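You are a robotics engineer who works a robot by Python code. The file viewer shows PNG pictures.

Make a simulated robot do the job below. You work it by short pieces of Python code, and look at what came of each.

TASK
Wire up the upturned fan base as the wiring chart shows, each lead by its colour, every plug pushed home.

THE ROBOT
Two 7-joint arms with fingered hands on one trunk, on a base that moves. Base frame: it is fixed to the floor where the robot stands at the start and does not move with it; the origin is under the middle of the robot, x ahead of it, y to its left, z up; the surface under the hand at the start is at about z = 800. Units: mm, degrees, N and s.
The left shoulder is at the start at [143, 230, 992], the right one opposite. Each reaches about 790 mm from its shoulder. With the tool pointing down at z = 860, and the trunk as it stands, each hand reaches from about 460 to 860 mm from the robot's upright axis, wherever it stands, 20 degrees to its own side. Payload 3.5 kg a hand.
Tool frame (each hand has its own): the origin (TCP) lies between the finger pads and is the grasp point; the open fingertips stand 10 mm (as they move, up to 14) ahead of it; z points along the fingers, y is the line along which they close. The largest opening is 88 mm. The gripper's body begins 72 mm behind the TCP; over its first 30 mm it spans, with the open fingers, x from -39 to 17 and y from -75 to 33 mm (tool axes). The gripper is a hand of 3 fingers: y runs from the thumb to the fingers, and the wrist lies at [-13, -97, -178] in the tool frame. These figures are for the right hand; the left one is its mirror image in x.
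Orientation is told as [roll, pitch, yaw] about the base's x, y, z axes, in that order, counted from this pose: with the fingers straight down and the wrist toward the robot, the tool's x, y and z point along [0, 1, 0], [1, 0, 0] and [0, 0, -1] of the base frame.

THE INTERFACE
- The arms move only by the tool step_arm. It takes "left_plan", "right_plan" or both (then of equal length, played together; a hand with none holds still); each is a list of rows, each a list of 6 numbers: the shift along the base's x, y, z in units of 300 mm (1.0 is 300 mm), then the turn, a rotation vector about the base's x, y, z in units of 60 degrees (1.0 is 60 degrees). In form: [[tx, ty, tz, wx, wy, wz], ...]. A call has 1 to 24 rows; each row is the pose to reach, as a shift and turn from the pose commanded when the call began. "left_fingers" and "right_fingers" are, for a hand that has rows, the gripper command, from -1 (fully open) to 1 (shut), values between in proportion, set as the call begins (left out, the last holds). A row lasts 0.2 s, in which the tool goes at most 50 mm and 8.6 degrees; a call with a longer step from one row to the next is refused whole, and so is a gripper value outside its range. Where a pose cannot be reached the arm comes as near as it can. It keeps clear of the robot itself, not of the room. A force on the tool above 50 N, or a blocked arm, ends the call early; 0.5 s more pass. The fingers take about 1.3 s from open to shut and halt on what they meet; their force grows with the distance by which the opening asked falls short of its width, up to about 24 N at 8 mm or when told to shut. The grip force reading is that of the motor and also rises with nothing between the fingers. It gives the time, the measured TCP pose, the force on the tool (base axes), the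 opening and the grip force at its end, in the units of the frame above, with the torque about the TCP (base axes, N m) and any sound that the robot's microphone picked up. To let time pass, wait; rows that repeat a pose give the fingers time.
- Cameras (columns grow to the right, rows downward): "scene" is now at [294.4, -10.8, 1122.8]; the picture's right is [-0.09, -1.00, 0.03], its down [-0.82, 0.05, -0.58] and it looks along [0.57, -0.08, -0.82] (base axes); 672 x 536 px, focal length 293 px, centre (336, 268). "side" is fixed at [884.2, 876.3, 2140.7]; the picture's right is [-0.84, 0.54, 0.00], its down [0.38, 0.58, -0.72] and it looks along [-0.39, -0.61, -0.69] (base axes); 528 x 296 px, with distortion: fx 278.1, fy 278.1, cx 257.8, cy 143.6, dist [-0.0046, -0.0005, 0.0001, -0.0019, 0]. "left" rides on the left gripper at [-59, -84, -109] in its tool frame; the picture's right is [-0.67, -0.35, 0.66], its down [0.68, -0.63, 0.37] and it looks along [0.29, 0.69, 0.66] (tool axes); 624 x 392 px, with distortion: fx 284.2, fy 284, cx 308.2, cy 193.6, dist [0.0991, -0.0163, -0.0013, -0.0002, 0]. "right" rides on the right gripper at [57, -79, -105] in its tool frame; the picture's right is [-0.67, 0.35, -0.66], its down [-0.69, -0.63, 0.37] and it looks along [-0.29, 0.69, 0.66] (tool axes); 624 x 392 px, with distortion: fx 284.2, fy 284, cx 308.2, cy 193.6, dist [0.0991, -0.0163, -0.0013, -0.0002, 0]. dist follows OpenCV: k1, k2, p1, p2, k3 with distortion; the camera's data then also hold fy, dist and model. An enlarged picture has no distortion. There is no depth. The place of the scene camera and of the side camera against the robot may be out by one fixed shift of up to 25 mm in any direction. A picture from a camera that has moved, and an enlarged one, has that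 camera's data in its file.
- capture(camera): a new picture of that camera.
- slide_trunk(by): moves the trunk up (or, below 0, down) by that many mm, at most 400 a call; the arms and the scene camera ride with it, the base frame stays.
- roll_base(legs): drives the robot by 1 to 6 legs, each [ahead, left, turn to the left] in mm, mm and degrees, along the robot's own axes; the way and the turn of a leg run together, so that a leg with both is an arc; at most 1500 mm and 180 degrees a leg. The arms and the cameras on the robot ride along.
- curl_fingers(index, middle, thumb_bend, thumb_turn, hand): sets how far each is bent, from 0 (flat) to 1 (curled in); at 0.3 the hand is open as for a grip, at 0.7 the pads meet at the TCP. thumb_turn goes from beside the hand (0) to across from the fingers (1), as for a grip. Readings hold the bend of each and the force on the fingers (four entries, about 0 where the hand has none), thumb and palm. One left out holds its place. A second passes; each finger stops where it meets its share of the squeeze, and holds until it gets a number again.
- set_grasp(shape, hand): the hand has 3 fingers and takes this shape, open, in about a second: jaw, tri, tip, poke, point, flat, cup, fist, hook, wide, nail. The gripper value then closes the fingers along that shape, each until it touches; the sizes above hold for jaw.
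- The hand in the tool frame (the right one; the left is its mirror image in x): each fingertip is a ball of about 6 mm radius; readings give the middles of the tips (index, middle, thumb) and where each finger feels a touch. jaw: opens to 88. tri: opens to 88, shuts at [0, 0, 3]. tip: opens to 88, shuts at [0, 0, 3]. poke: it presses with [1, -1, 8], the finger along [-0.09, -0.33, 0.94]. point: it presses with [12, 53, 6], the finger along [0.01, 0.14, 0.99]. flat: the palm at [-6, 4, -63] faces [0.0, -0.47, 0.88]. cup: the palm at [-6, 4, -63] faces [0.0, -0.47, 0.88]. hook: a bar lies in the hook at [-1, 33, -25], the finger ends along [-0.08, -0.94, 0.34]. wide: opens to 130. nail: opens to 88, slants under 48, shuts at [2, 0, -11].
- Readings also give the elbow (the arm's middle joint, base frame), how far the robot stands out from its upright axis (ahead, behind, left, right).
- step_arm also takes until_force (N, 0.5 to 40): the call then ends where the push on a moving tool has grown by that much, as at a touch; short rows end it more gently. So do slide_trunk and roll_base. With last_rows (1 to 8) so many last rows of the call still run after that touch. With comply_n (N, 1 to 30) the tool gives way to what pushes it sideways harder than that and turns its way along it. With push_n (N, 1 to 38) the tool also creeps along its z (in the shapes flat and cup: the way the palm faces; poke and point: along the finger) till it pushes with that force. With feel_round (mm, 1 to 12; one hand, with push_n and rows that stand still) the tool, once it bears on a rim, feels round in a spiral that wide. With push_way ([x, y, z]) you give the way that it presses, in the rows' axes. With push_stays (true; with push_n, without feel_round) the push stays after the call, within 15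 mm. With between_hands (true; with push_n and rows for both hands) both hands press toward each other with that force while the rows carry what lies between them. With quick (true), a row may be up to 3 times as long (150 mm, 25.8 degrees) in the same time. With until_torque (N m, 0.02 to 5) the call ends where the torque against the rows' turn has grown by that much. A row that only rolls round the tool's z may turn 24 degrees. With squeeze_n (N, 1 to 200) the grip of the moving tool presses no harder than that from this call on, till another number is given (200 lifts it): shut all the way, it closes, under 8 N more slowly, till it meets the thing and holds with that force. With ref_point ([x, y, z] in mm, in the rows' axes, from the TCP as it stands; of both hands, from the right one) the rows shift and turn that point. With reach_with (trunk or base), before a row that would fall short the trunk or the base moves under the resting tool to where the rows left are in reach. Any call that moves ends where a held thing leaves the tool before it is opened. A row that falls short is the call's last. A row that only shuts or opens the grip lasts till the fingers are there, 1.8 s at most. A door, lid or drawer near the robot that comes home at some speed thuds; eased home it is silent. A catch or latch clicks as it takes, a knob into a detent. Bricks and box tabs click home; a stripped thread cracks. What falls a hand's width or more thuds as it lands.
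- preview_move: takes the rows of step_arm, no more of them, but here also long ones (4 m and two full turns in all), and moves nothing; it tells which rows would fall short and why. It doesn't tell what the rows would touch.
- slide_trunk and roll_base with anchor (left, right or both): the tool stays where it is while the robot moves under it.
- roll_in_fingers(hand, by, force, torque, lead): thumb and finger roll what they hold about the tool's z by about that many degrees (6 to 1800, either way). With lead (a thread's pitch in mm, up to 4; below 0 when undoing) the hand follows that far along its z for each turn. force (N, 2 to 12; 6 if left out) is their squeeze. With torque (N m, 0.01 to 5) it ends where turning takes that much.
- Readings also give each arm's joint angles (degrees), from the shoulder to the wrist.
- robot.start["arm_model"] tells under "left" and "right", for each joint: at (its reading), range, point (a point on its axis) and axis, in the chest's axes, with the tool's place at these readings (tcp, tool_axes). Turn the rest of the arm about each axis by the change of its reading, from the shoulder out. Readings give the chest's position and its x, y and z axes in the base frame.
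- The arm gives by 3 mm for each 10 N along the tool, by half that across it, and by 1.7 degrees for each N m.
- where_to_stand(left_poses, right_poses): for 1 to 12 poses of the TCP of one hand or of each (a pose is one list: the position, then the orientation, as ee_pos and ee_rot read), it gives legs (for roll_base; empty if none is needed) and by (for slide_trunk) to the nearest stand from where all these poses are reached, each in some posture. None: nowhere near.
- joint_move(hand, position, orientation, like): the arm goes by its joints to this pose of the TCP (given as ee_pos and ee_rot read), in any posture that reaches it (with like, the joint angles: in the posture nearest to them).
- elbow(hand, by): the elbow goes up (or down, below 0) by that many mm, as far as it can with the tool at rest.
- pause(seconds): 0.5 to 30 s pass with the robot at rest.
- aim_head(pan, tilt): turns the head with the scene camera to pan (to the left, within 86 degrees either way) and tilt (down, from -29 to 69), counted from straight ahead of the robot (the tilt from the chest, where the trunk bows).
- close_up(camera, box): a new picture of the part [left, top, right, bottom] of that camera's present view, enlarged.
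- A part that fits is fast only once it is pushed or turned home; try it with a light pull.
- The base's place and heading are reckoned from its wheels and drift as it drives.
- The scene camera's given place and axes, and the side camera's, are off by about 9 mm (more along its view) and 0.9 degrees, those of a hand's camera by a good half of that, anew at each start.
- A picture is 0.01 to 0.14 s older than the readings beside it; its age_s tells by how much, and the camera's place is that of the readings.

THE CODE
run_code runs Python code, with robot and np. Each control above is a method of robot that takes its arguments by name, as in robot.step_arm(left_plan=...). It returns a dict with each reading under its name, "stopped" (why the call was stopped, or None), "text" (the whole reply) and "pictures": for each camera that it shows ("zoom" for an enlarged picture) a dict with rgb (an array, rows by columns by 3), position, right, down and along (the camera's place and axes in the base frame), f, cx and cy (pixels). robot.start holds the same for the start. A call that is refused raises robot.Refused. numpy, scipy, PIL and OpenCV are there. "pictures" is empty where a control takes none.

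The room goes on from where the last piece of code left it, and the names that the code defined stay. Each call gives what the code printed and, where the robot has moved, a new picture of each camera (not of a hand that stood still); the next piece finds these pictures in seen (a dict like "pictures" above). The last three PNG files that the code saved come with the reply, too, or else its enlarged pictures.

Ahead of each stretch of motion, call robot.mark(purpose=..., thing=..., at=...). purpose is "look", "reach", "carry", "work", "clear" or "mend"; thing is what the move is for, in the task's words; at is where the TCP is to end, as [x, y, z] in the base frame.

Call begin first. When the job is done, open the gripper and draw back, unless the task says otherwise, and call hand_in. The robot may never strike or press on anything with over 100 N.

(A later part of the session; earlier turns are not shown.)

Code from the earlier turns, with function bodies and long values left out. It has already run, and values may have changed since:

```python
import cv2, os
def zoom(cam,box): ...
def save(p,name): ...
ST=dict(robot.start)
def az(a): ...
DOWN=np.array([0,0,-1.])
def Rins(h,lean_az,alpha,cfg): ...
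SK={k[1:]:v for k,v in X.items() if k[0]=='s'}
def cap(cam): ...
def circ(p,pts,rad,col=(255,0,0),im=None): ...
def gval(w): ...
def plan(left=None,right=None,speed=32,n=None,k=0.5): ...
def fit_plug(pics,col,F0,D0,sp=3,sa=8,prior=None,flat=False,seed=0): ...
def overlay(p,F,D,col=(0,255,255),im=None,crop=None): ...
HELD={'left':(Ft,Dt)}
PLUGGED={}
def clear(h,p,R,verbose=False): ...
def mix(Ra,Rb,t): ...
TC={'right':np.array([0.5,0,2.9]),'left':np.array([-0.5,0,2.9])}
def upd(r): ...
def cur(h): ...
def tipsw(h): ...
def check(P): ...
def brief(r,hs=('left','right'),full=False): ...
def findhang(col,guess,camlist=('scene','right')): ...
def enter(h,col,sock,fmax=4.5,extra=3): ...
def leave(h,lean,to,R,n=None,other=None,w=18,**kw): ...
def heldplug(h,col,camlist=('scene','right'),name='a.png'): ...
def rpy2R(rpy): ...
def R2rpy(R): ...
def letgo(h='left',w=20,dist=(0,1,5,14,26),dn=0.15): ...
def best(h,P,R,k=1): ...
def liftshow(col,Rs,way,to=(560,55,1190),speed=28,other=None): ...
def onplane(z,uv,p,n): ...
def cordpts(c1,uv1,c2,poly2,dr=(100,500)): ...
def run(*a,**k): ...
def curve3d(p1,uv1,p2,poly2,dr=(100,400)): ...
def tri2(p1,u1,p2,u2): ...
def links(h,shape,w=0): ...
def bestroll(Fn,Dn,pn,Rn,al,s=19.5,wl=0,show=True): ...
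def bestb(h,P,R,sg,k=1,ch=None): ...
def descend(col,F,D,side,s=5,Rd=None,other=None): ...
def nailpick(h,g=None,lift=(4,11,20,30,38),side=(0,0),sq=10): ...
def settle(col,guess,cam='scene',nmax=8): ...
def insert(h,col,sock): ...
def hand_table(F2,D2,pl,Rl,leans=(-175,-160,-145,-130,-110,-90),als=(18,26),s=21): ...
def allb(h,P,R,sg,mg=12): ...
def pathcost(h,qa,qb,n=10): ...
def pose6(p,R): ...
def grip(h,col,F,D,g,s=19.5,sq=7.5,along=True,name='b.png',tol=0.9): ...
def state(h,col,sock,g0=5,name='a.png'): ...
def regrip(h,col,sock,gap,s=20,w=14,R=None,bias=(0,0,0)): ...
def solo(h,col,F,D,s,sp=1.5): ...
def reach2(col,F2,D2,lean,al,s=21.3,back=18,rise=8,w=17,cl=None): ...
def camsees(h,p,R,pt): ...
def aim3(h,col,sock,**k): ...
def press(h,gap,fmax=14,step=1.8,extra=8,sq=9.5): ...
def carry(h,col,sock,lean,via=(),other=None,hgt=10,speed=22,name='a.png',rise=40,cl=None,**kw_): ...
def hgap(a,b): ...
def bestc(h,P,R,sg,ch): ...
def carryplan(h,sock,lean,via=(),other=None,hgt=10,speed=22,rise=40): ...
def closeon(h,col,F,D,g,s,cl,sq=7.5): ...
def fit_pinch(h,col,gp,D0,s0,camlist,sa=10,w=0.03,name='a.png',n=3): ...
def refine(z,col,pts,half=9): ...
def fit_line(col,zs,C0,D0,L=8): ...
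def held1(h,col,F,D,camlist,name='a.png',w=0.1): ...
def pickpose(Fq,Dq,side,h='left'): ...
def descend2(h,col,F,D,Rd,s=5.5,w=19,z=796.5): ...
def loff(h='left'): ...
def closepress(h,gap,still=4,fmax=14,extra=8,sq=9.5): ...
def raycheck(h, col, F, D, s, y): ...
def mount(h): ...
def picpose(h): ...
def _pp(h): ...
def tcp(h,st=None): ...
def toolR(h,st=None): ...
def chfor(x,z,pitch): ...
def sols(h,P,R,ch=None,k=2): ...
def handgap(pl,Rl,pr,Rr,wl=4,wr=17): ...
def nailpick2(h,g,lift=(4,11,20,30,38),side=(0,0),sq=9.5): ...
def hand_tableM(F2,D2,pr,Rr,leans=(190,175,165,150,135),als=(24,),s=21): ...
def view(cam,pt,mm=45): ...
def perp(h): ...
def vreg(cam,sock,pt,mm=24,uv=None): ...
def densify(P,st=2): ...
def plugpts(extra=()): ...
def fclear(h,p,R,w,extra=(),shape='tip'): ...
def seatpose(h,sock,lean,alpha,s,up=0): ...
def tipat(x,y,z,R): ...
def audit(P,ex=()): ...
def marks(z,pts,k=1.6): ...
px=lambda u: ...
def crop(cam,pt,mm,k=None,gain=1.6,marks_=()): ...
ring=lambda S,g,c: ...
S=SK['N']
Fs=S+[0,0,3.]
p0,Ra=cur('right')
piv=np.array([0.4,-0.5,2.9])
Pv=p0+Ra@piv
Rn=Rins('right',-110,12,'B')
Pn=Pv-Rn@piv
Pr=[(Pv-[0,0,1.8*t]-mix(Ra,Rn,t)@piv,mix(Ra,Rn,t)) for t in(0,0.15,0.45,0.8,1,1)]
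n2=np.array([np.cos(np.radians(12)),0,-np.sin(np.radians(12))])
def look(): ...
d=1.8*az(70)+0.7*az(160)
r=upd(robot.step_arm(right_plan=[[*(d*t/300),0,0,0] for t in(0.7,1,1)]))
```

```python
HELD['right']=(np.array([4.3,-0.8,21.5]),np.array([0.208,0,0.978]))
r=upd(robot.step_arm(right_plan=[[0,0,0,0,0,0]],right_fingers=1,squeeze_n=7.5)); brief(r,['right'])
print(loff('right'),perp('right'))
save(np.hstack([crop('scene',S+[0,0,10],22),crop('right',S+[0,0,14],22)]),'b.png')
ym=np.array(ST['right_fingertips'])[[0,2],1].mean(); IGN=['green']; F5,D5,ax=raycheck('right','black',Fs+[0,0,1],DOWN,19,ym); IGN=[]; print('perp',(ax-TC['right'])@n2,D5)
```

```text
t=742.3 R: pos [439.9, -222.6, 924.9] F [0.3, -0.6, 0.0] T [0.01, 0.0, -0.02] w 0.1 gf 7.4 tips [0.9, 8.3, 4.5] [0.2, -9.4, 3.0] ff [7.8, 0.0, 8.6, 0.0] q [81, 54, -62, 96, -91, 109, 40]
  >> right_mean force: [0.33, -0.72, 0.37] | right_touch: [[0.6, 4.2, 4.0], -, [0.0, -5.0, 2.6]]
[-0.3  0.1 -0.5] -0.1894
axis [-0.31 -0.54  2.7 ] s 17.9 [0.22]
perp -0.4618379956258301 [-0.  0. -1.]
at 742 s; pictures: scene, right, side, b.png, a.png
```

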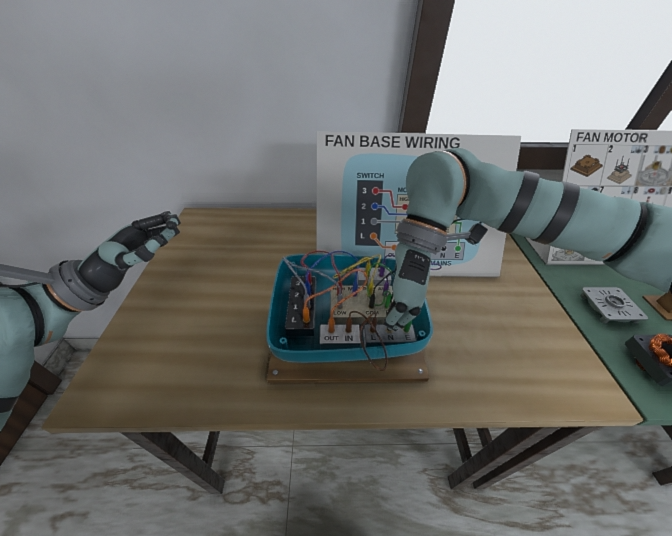

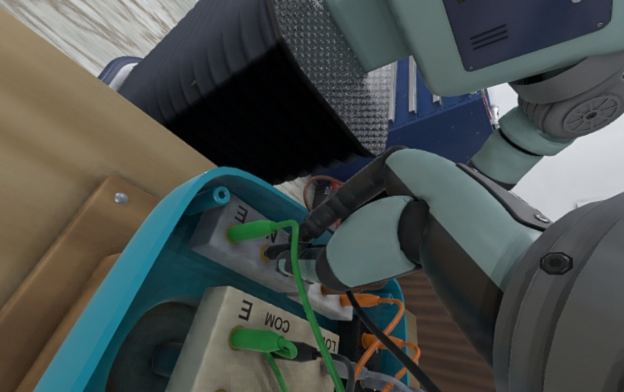

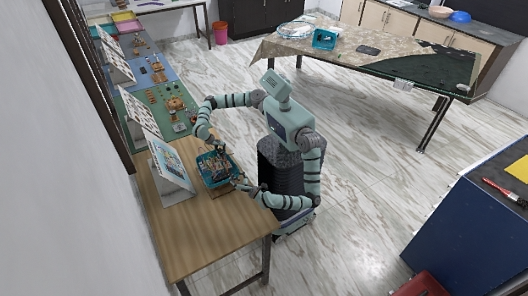

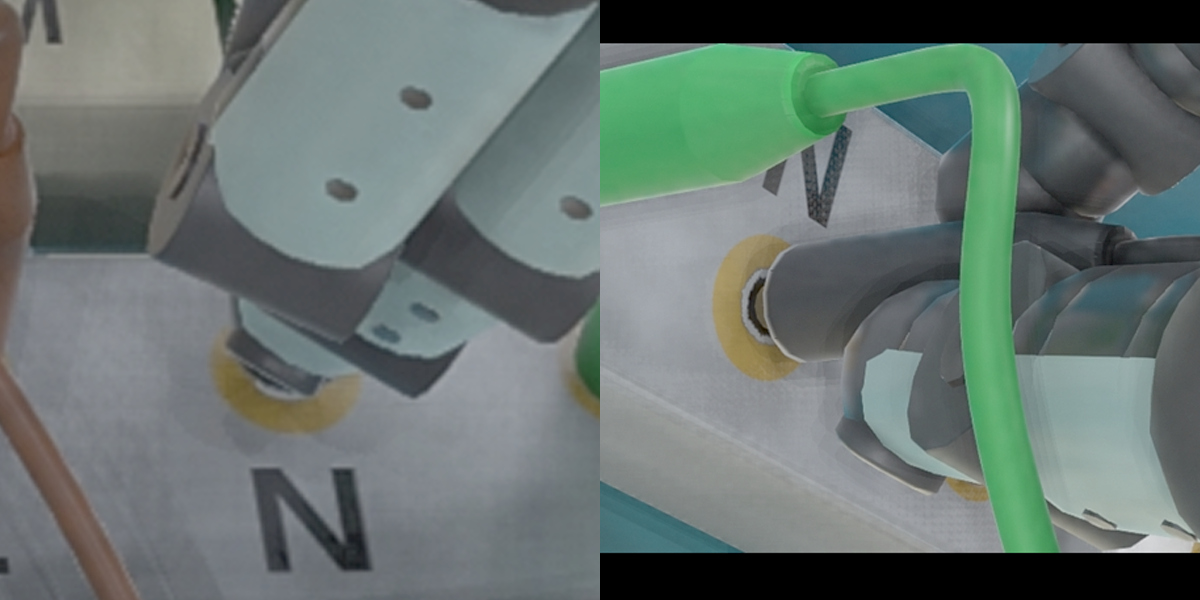

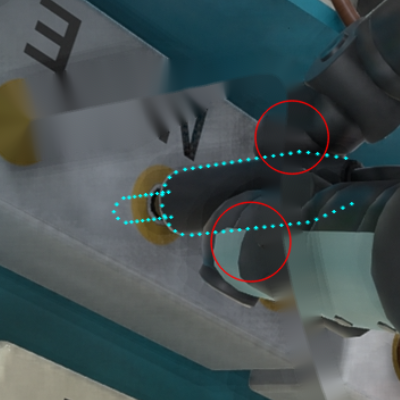

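```python
robot.mark(purpose='work',thing='black lead into N',at=[439.5,-222.8,919])
r=upd(robot.step_arm(right_plan=[[0,0,-s/300,0,0,0] for s in np.arange(1.5,10.6,1.5)],right_fingers=1,squeeze_n=8.3,until_force=15)); brief(r,['right'])
save(np.hstack([crop('scene',S+[0,0,10],22),crop('right',S+[0,0,14],22)]),'b.png')
```

```text
t=744.0 R: pos [438.1, -222.3, 919.7] F [1.1, -1.4, 11.4] T [0.01, -0.01, -0.02] w 0.1 gf 8.1 tips [2.0, 6.8, 4.6] [-2.4, -8.3, 4.0] ff [10.8, 0.1, 12.8, 0.0] q [81, 54, -63, 96, -92, 109, 40]
  >> right_touch: [[-0.3, 4.0, 4.4], -, [-1.3, -5.2, 3.1]] | heard: snap
at 744 s; pictures: scene, right, side, b.png
```

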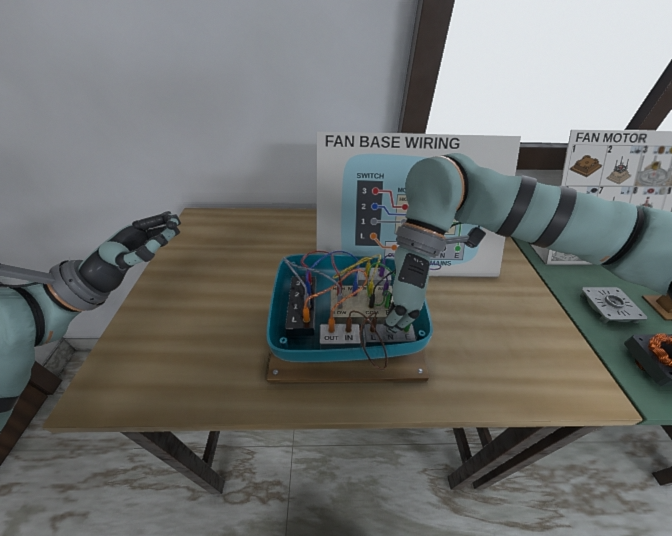

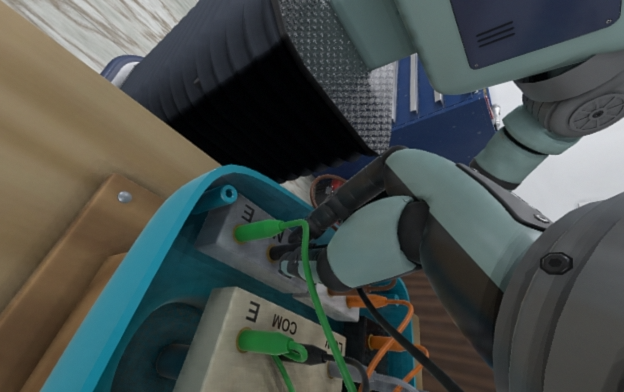

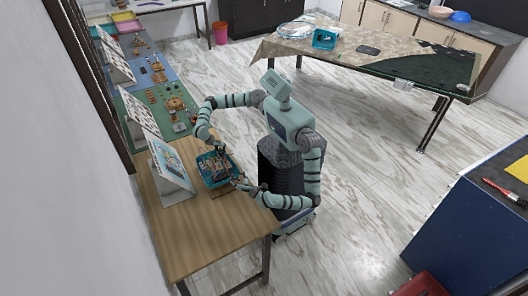

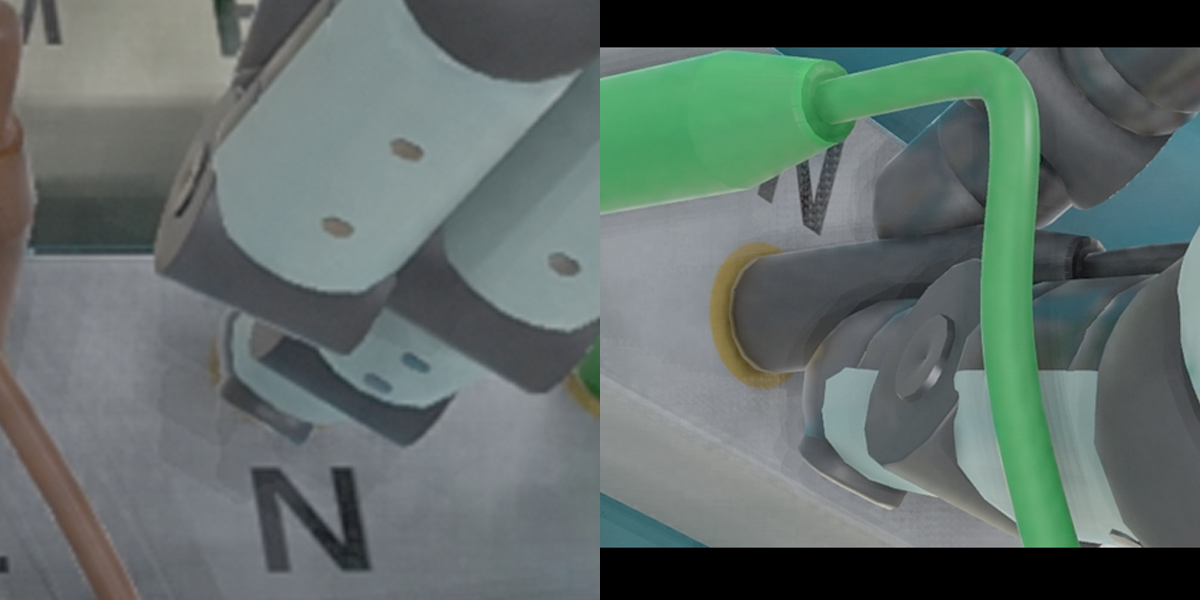

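```python
PLUGGED['N']='black'; HELD.clear()
save(view('scene',S+[20,-10,60],70),'a.png'); save(view('side',S+[20,-10,60],70),'b.png'); save(view('left',S+[20,-10,80],90) or cap('left'),'c.png')
```

```text
at 744 s; pictures: a.png, b.png, c.png
```

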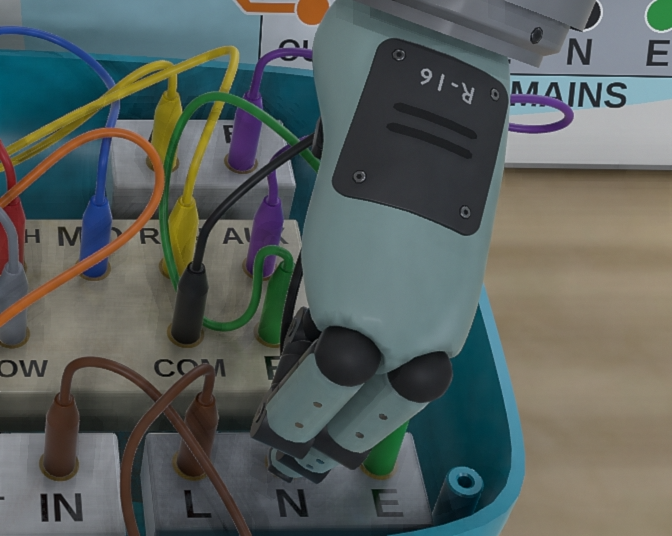

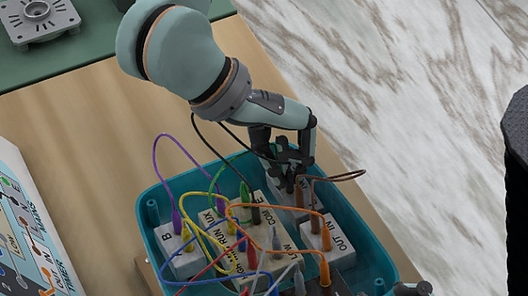

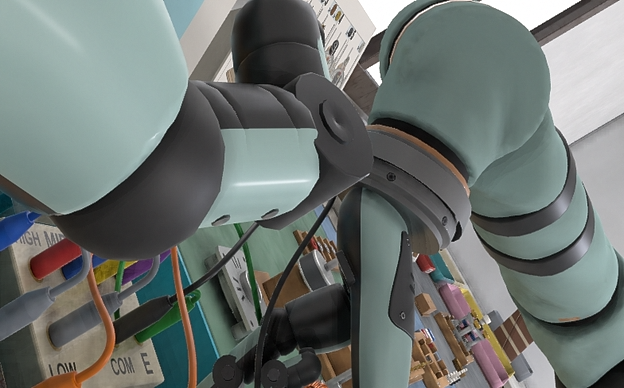

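```python
p0,Ra=cur('right'); p0=p0-[0,0,4.5]   # the commanded pose lies this much lower under the load
robot.mark(purpose='clear',thing='black lead',at=[455,-370,1080])
off=[(0,0,2),(0,0,4.5),(0,0,7),(0,0,14),(0,-1,28),(-1,-5,46),(-2,-16,66),(-1,-33,86),(2,-52,104),(5,-68,117)]
print([fclear('right',p0+np.array(o),Ra,15)[:2] for o in off])
r=upd(robot.step_arm(right_plan=[[*(np.array(o)/300),0,0,0] for o in off],right_fingers=gval(15))); brief(r,['right'])
save(view('scene',np.array([490,-200,940.]),90),'a.png'); save(view('side',np.array([490,-200,940.]),90),'b.png')
```

```text
[(1.2, 'N'), (1.3, 'N'), (1.2, 'N'), (2.0, 'N'), (5.5, 'N'), (18.3, 'N'), (36.8, 'E'), (55.1, 'E'), (75.2, 'E'), (92.3, 'E')]
t=746.4 R: pos [444.7, -290.5, 1030.6] F [0.2, -0.1, 0.1] T [-0.04, -0.02, -0.01] w 16.0 gf 0.0 tips [0.1, 13.7, 2.7] [-0.7, -14.9, 2.0] ff [0.0, 0.0, 0.0, 0.0] q [91, 66, -62, 93, -88, 126, 28]
at 746 s; pictures: scene, right, side, a.png, b.png
```

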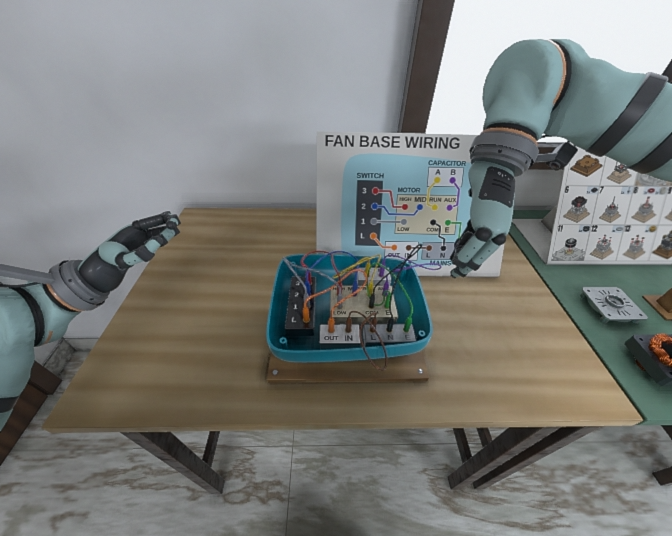

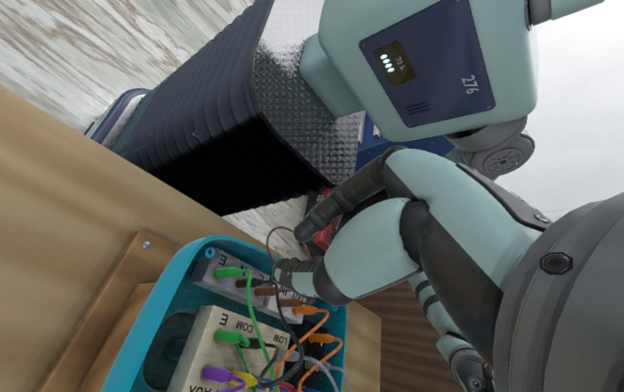

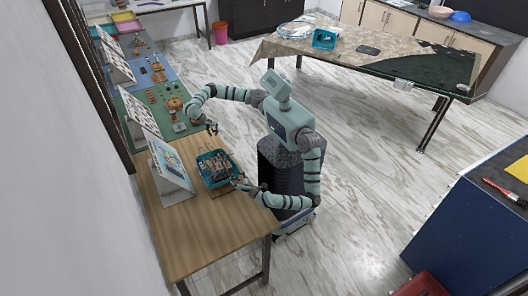

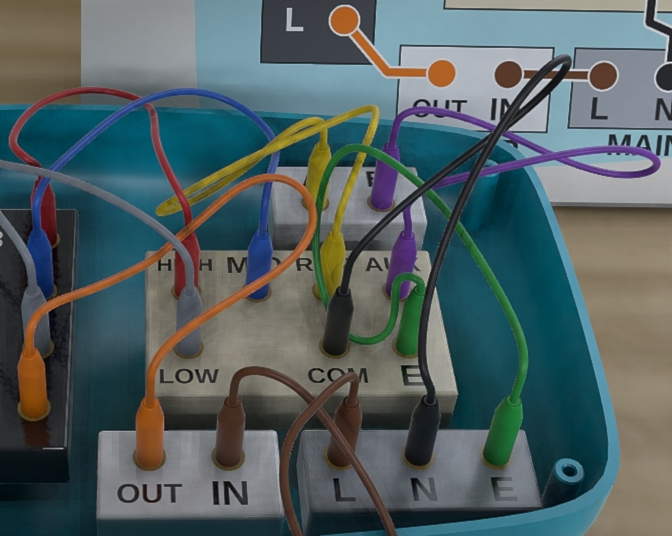

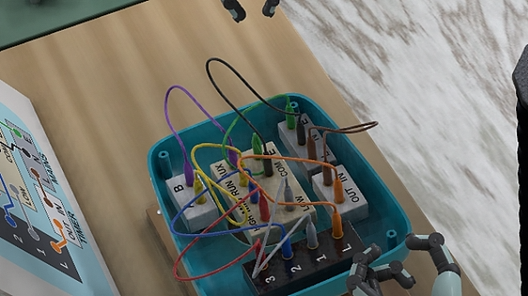

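```python
def sheet(cam,names,mm=13,up=5):
    ims=[]
    for k in names:
        try: im=cv2.resize(crop(cam,SK[k]+[0,0,up],mm,gain=1.4),(240,240),interpolation=cv2.INTER_AREA)
        except Exception: im=np.zeros((240,240,3),np.uint8)
        cv2.putText(im,k+' '+PLUGGED[k],(4,18),cv2.FONT_HERSHEY_SIMPLEX,0.6,(255,255,0),2); ims.append(im)
    return np.vstack([np.hstack(ims[i:i+6]) for i in range(0,len(ims),6)])
names=list(SK)
save(sheet('scene',names),'a.png'); save(sheet('right',names),'b.png'); save(sheet('side',names,16),'c.png')
```

```text
at 746 s; pictures: a.png, b.png, c.png
```

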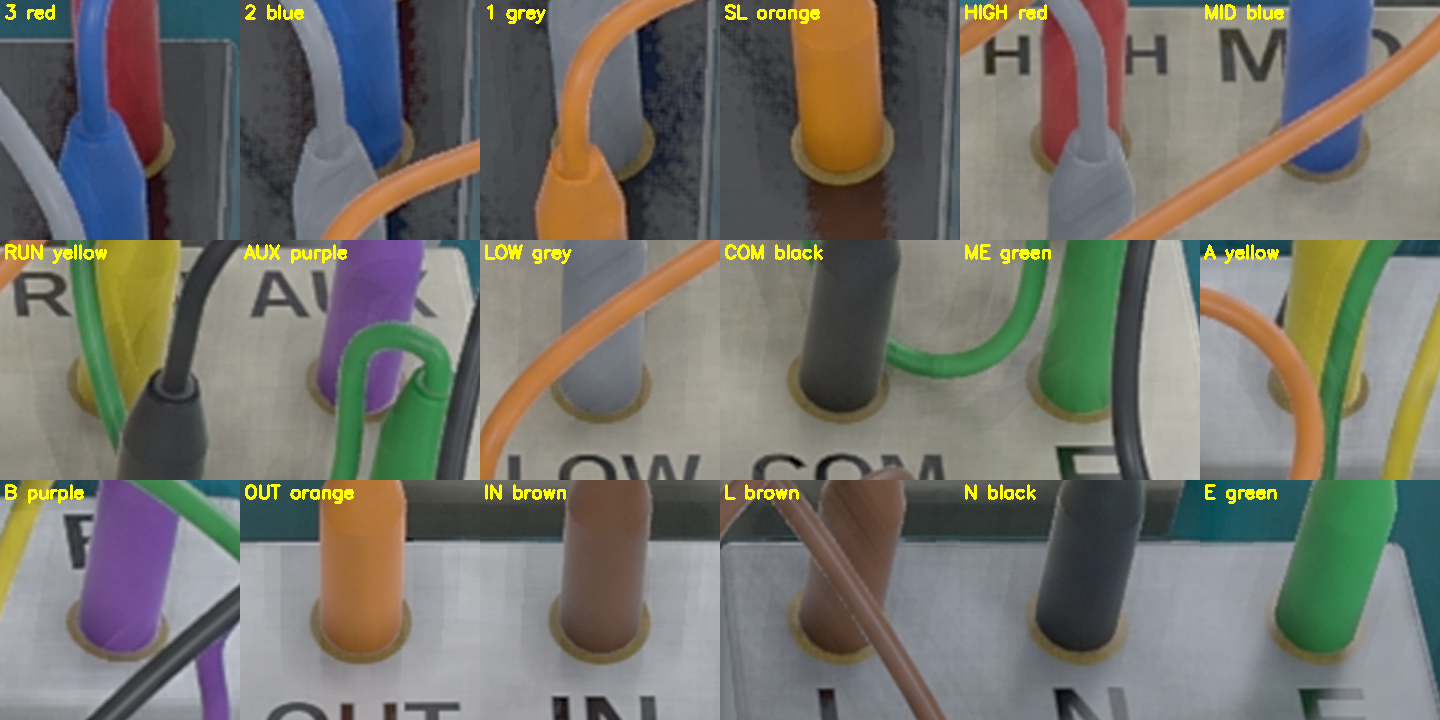

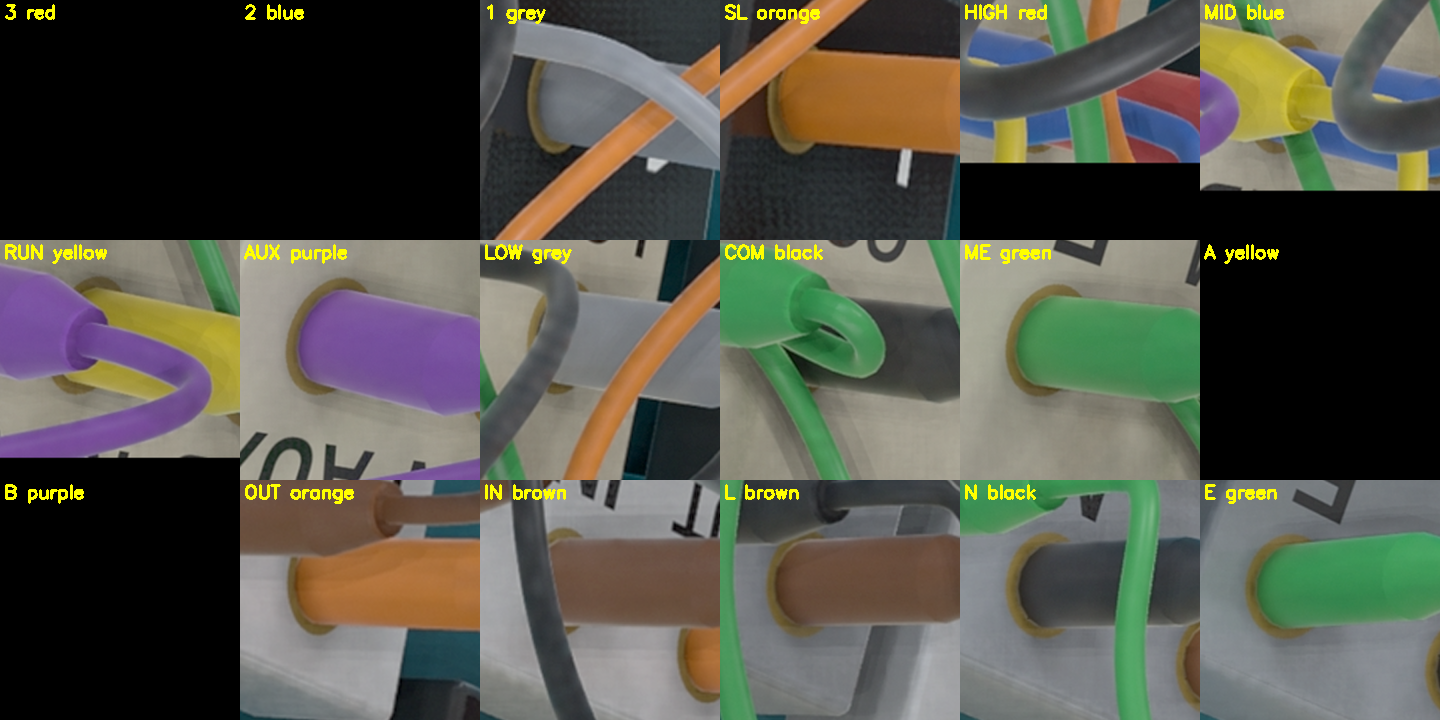

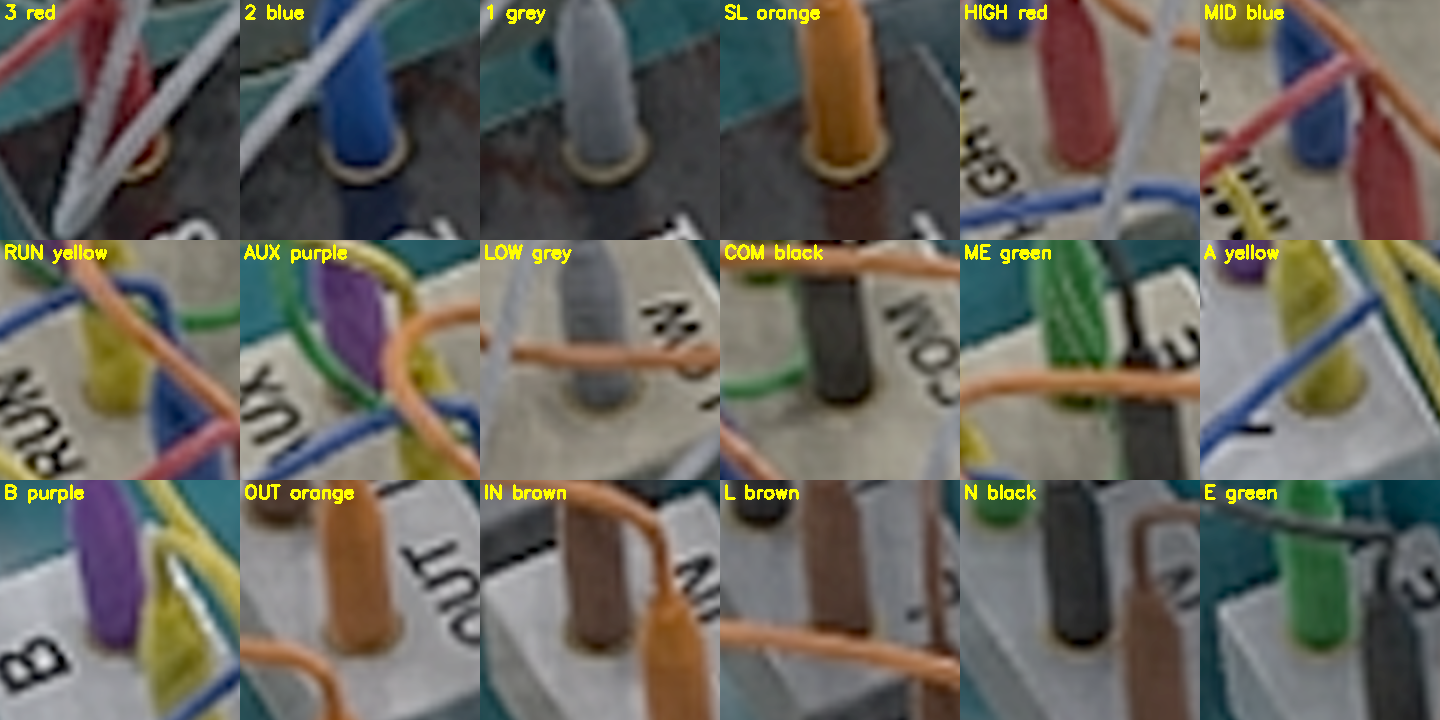

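```python
res={}
import io,contextlib
for k in names:
    zs_=[z for z in(view(c,SK[k]+[0,0,14],28) for c in('scene','side')) if z is not None]; S_=SK[k]
    def pr(F,D):
        kk=(F[:,2]-S_[2])/-D[:,2]; e=F+D*kk[:,None]-S_; return 0.3*(e[:,0]**2+e[:,1]**2)
    F,D,q=fit_plug(zs_,PLUGGED[k],S_+[0,0,1.5],DOWN,1.5,1.5,prior=pr); res[k]=(F-S_)[2]; print(k,PLUGGED[k],'gap %.1f'%res[k],'tilt %.1f'%np.degrees(np.arccos(-D[2])),q)
ims=[]
for k in('3','2','HIGH','RUN','A','MID'):
    z=view('scene',SK[k]+[0,0,14],20); ims.append(overlay(z,SK[k],DOWN,crop=24))
save(np.vstack([np.hstack(ims[:3]),np.hstack(ims[3:])]),'a.png')
save(cv2.resize(zoom('scene',[316,130,520,280])['rgb'],None,fx=1.4,fy=1.4),'b.png'); save(cv2.resize(zoom('scene',[262,238,442,382])['rgb'],None,fx=1.6,fy=1.6),'c.png')
```

```text
3 red gap 5.3 tilt 4.3 [0.42, 0.21]
2 blue gap 1.6 tilt 0.8 [0.48, 0.36]
1 grey gap 1.5 tilt 0.6 [0.41, 0.33]
SL orange gap 1.6 tilt 0.9 [0.55, 0.24]
HIGH red gap 1.9 tilt 2.2 [0.49, 0.34]
MID blue gap 1.5 tilt 1.0 [0.58, 0.22]
RUN yellow gap 0.4 tilt 0.7 [0.42, 0.25]
AUX purple gap 2.3 tilt 2.8 [0.72, 0.19]
LOW grey gap -2.1 tilt 1.7 [0.21, 0.26]
COM black gap -0.3 tilt 0.6 [0.32, 0.34]
ME green gap 1.5 tilt 1.2 [0.5, 0.28]
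A yellow gap 1.1 tilt 3.5 [0.42, 0.17]
B purple gap 1.8 tilt 2.2 [0.59, 0.37]
OUT orange gap 1.1 tilt 2.8 [0.37, 0.19]
IN brown gap 1.4 tilt 0.1 [0.32, 0.16]
L brown gap 1.4 tilt 3.2 [0.33, 0.2]
N black gap -0.9 tilt 1.6 [0.35, 0.42]
E green gap 1.2 tilt 0.3 [0.69, 0.3]
at 746 s; pictures: a.png, b.png, c.png
```

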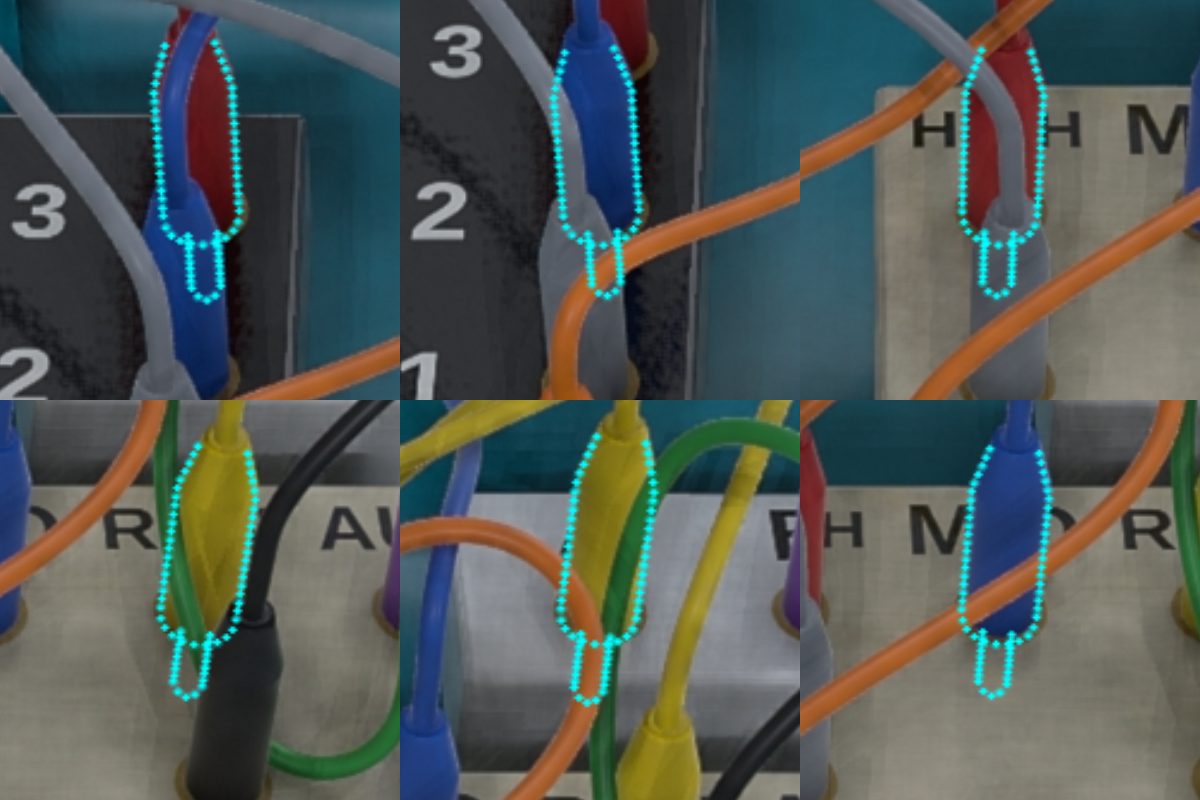

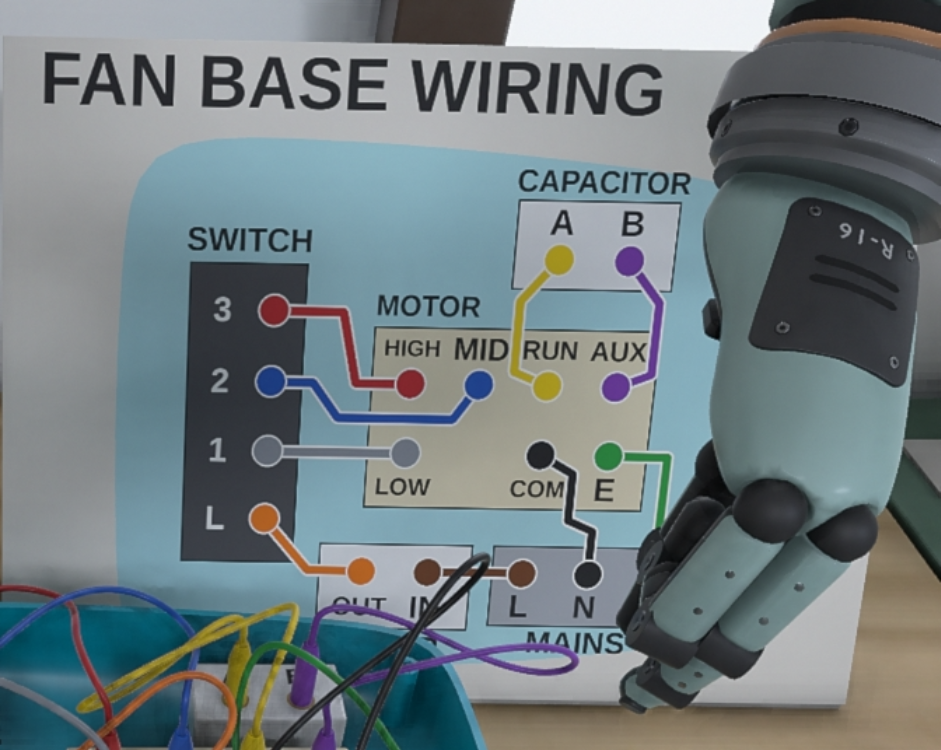

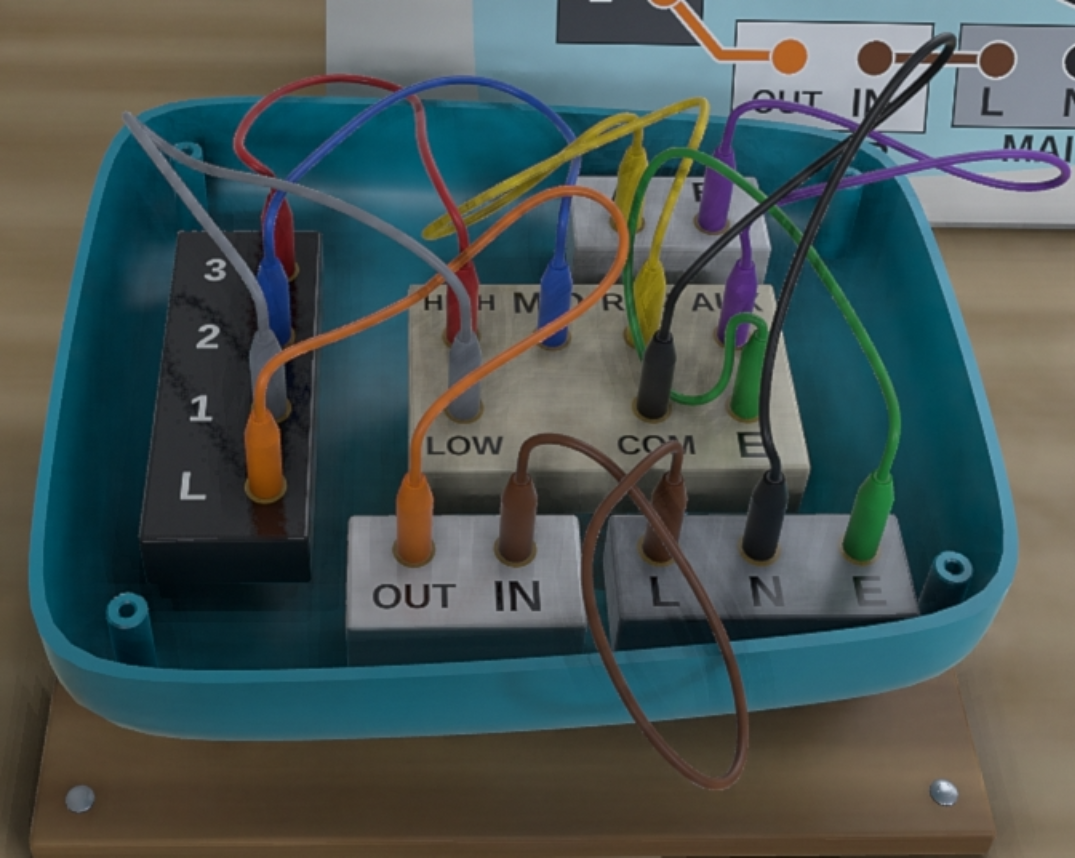

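```python
save(sheet('left',['3','2','1','SL','HIGH','MID','RUN','AUX','LOW','COM','A','B'],14),'a.png')
save(np.hstack([crop('scene',SK['3']+[0,0,3],9),crop('scene',SK['2']+[0,0,3],9)]),'b.png')
save(np.hstack([crop('side',SK['3']+[0,0,12],24),crop('side',SK['HIGH']+[0,0,12],24)]),'c.png')
```

```text
at 746 s; pictures: a.png, b.png, c.png
```

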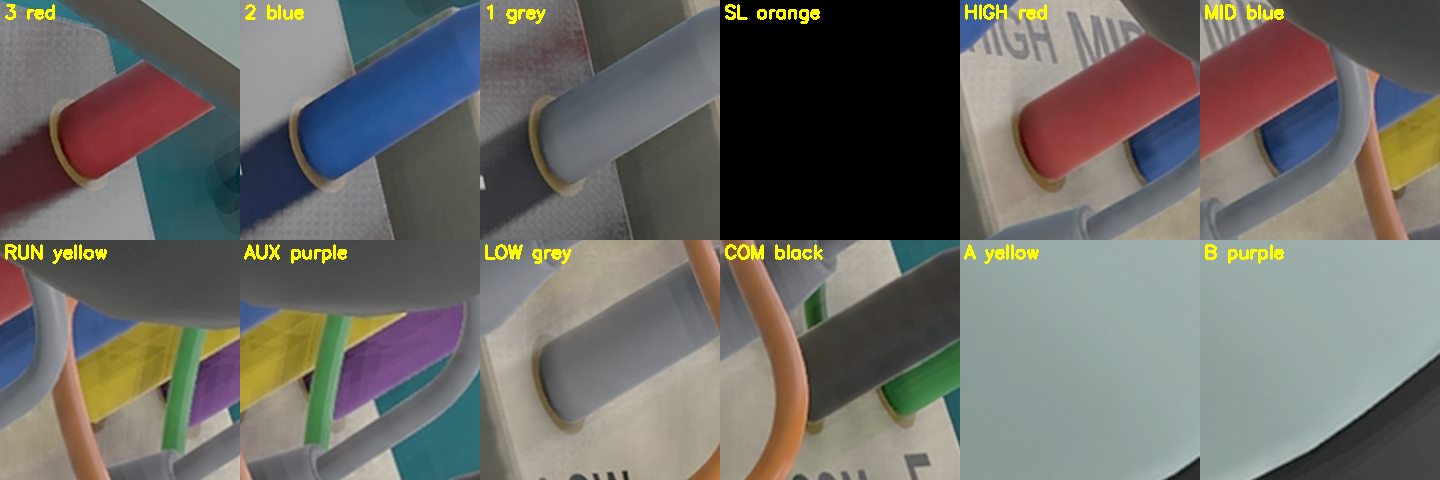

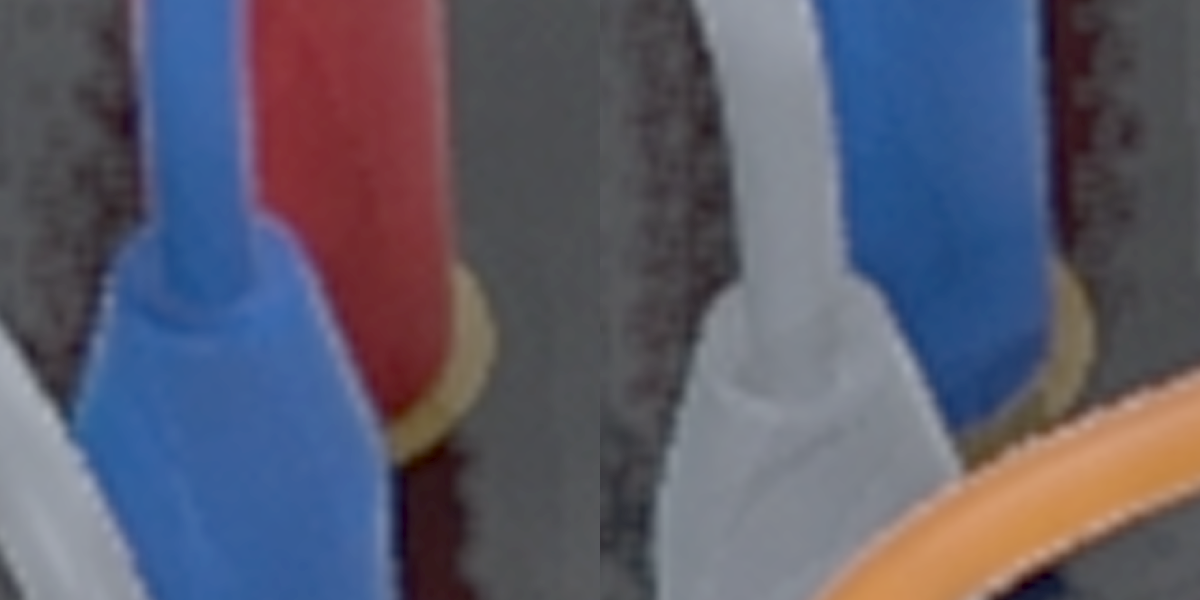

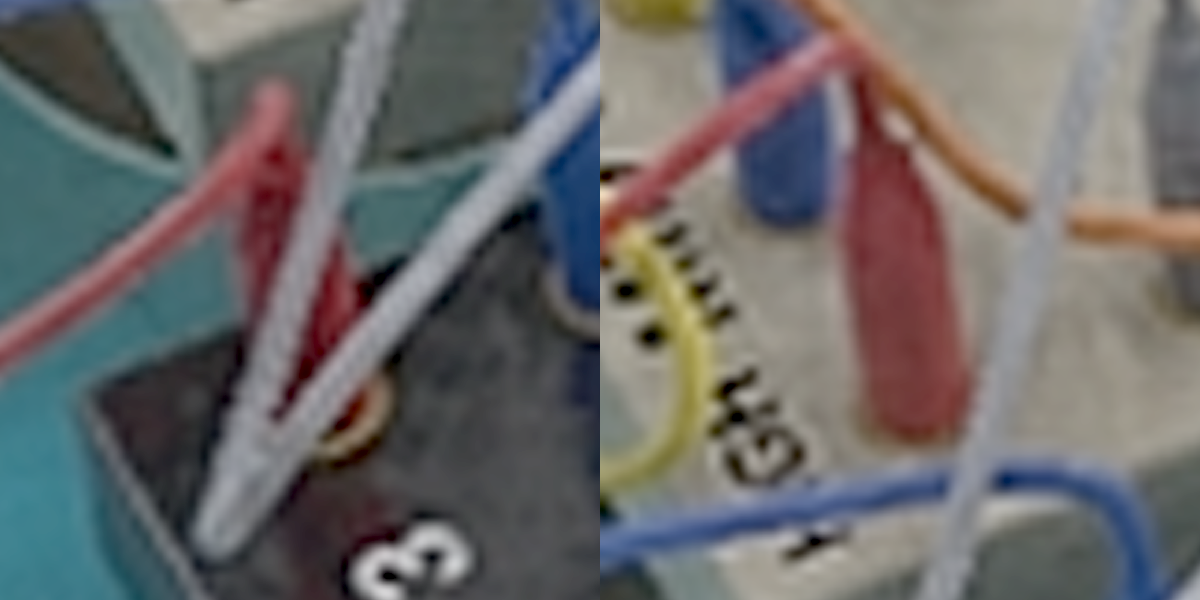

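```python
pl,Rl=cur('left'); pr_,Rr=cur('right')
robot.mark(purpose='clear',thing='fan base',at=[450,-395,1070])
P=plan(left=[(np.array([475,115,1085.]),Rl)],right=[(np.array([450,-395,1070.]),mix(Rr,Rins('right',-115,33,'B'),0.8))],speed=22,k=0.8)
r=run(P,lf=-1,rf=-1,hold=2)
save(cv2.resize(zoom('scene',[262,238,442,382])['rgb'],None,fx=1.6,fy=1.6),'c.png')
save(np.hstack([robot.start['pictures']['side']['rgb'],cap('side')['rgb']]),'b.png')
```

```text
t=748.3 L: pos [475.5, 114.7, 1085.7] F [0.3, -0.7, -1.3] T [-0.01, 0.0, -0.02] w 88.1 gf 0.0 tips [0.5, 48.6, 2.2] [-1.2, -51.4, 1.0] ff [0.0, 0.1, 0.1, 0.1] q [20, 44, 10, 109, 148, -56, 51]
 R: pos [452.3, -396.1, 1069.5] F [0.0, -0.2, 0.4] T [0.04, 0.0, -0.02] w 80.9 gf 0.0 tips [0.1, 49.1, 2.2] [0.3, -50.3, 0.2] ff [0.0, 0.1, 0.0, 0.1] q [85, 84, -57, 88, -81, 130, 4]
  >> left_mean force: [-0.32, -0.17, 0.02] | right_mean force: [0.02, -0.54, -0.2]
at 750 s; pictures: scene, right, left, side, c.png, b.png
```

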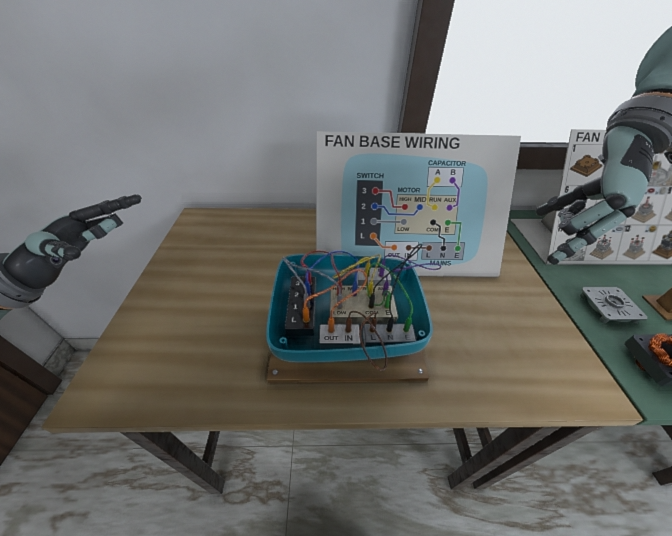

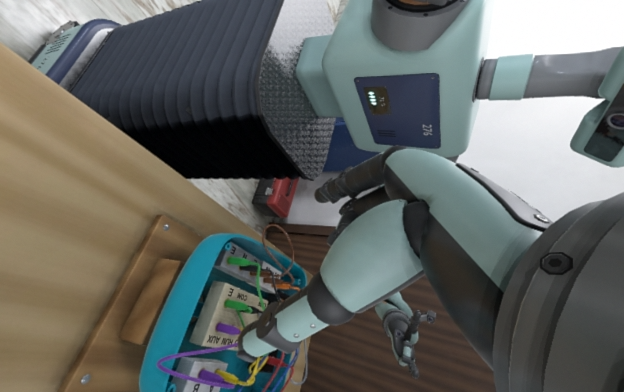

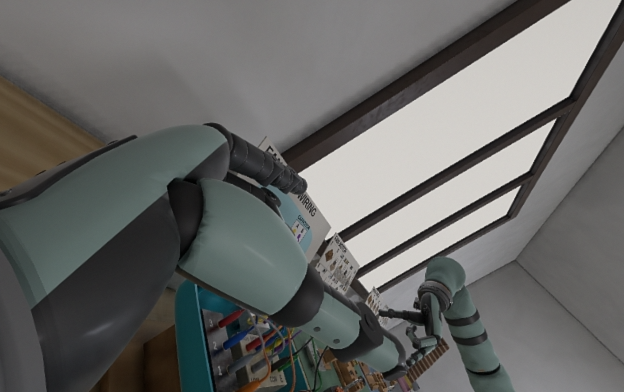

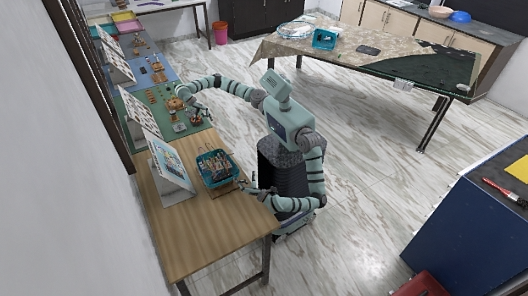

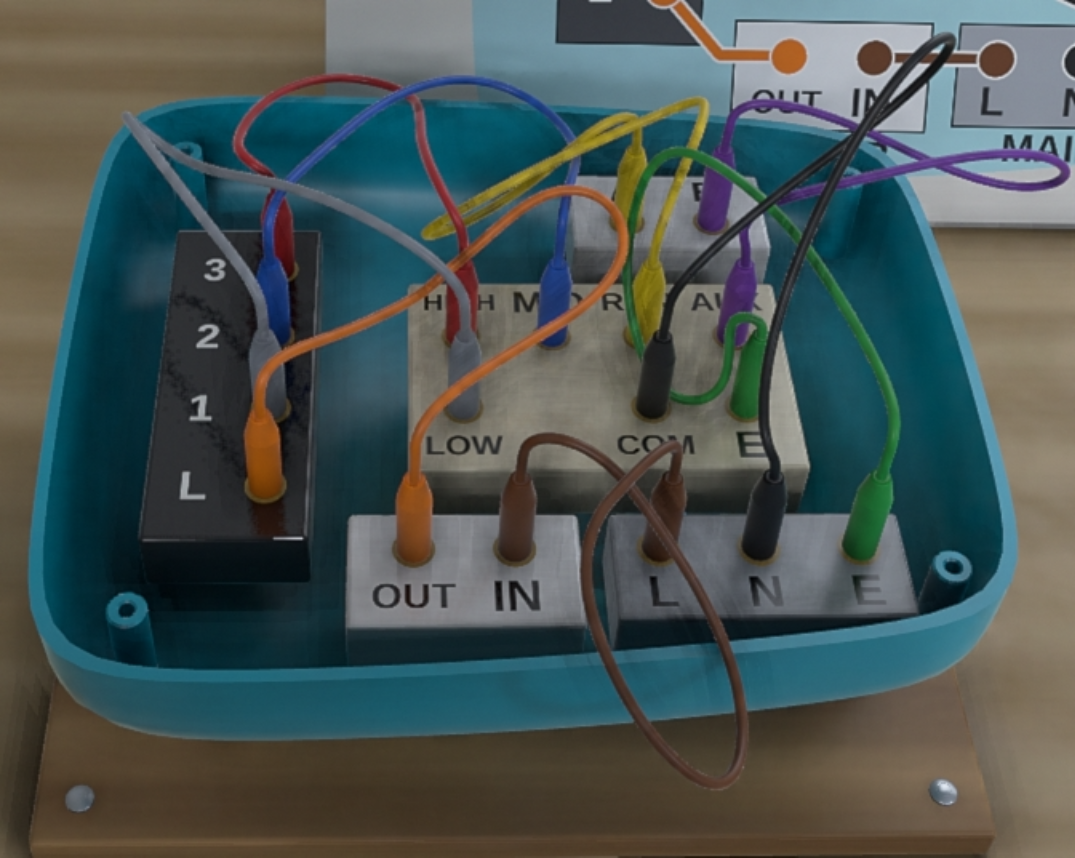

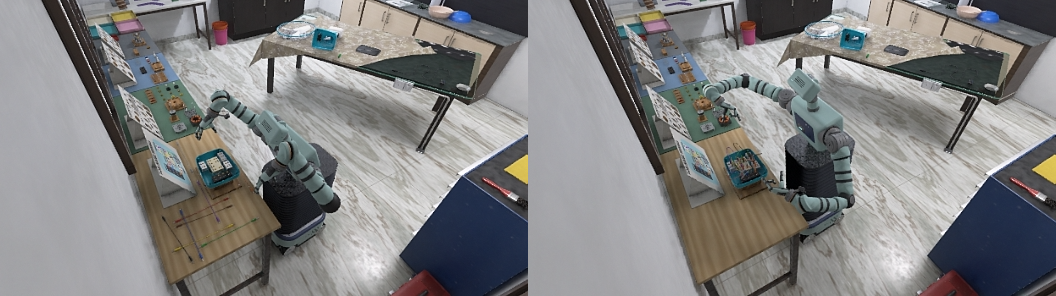

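Request:
hand_in()

```text
Handed in.
```

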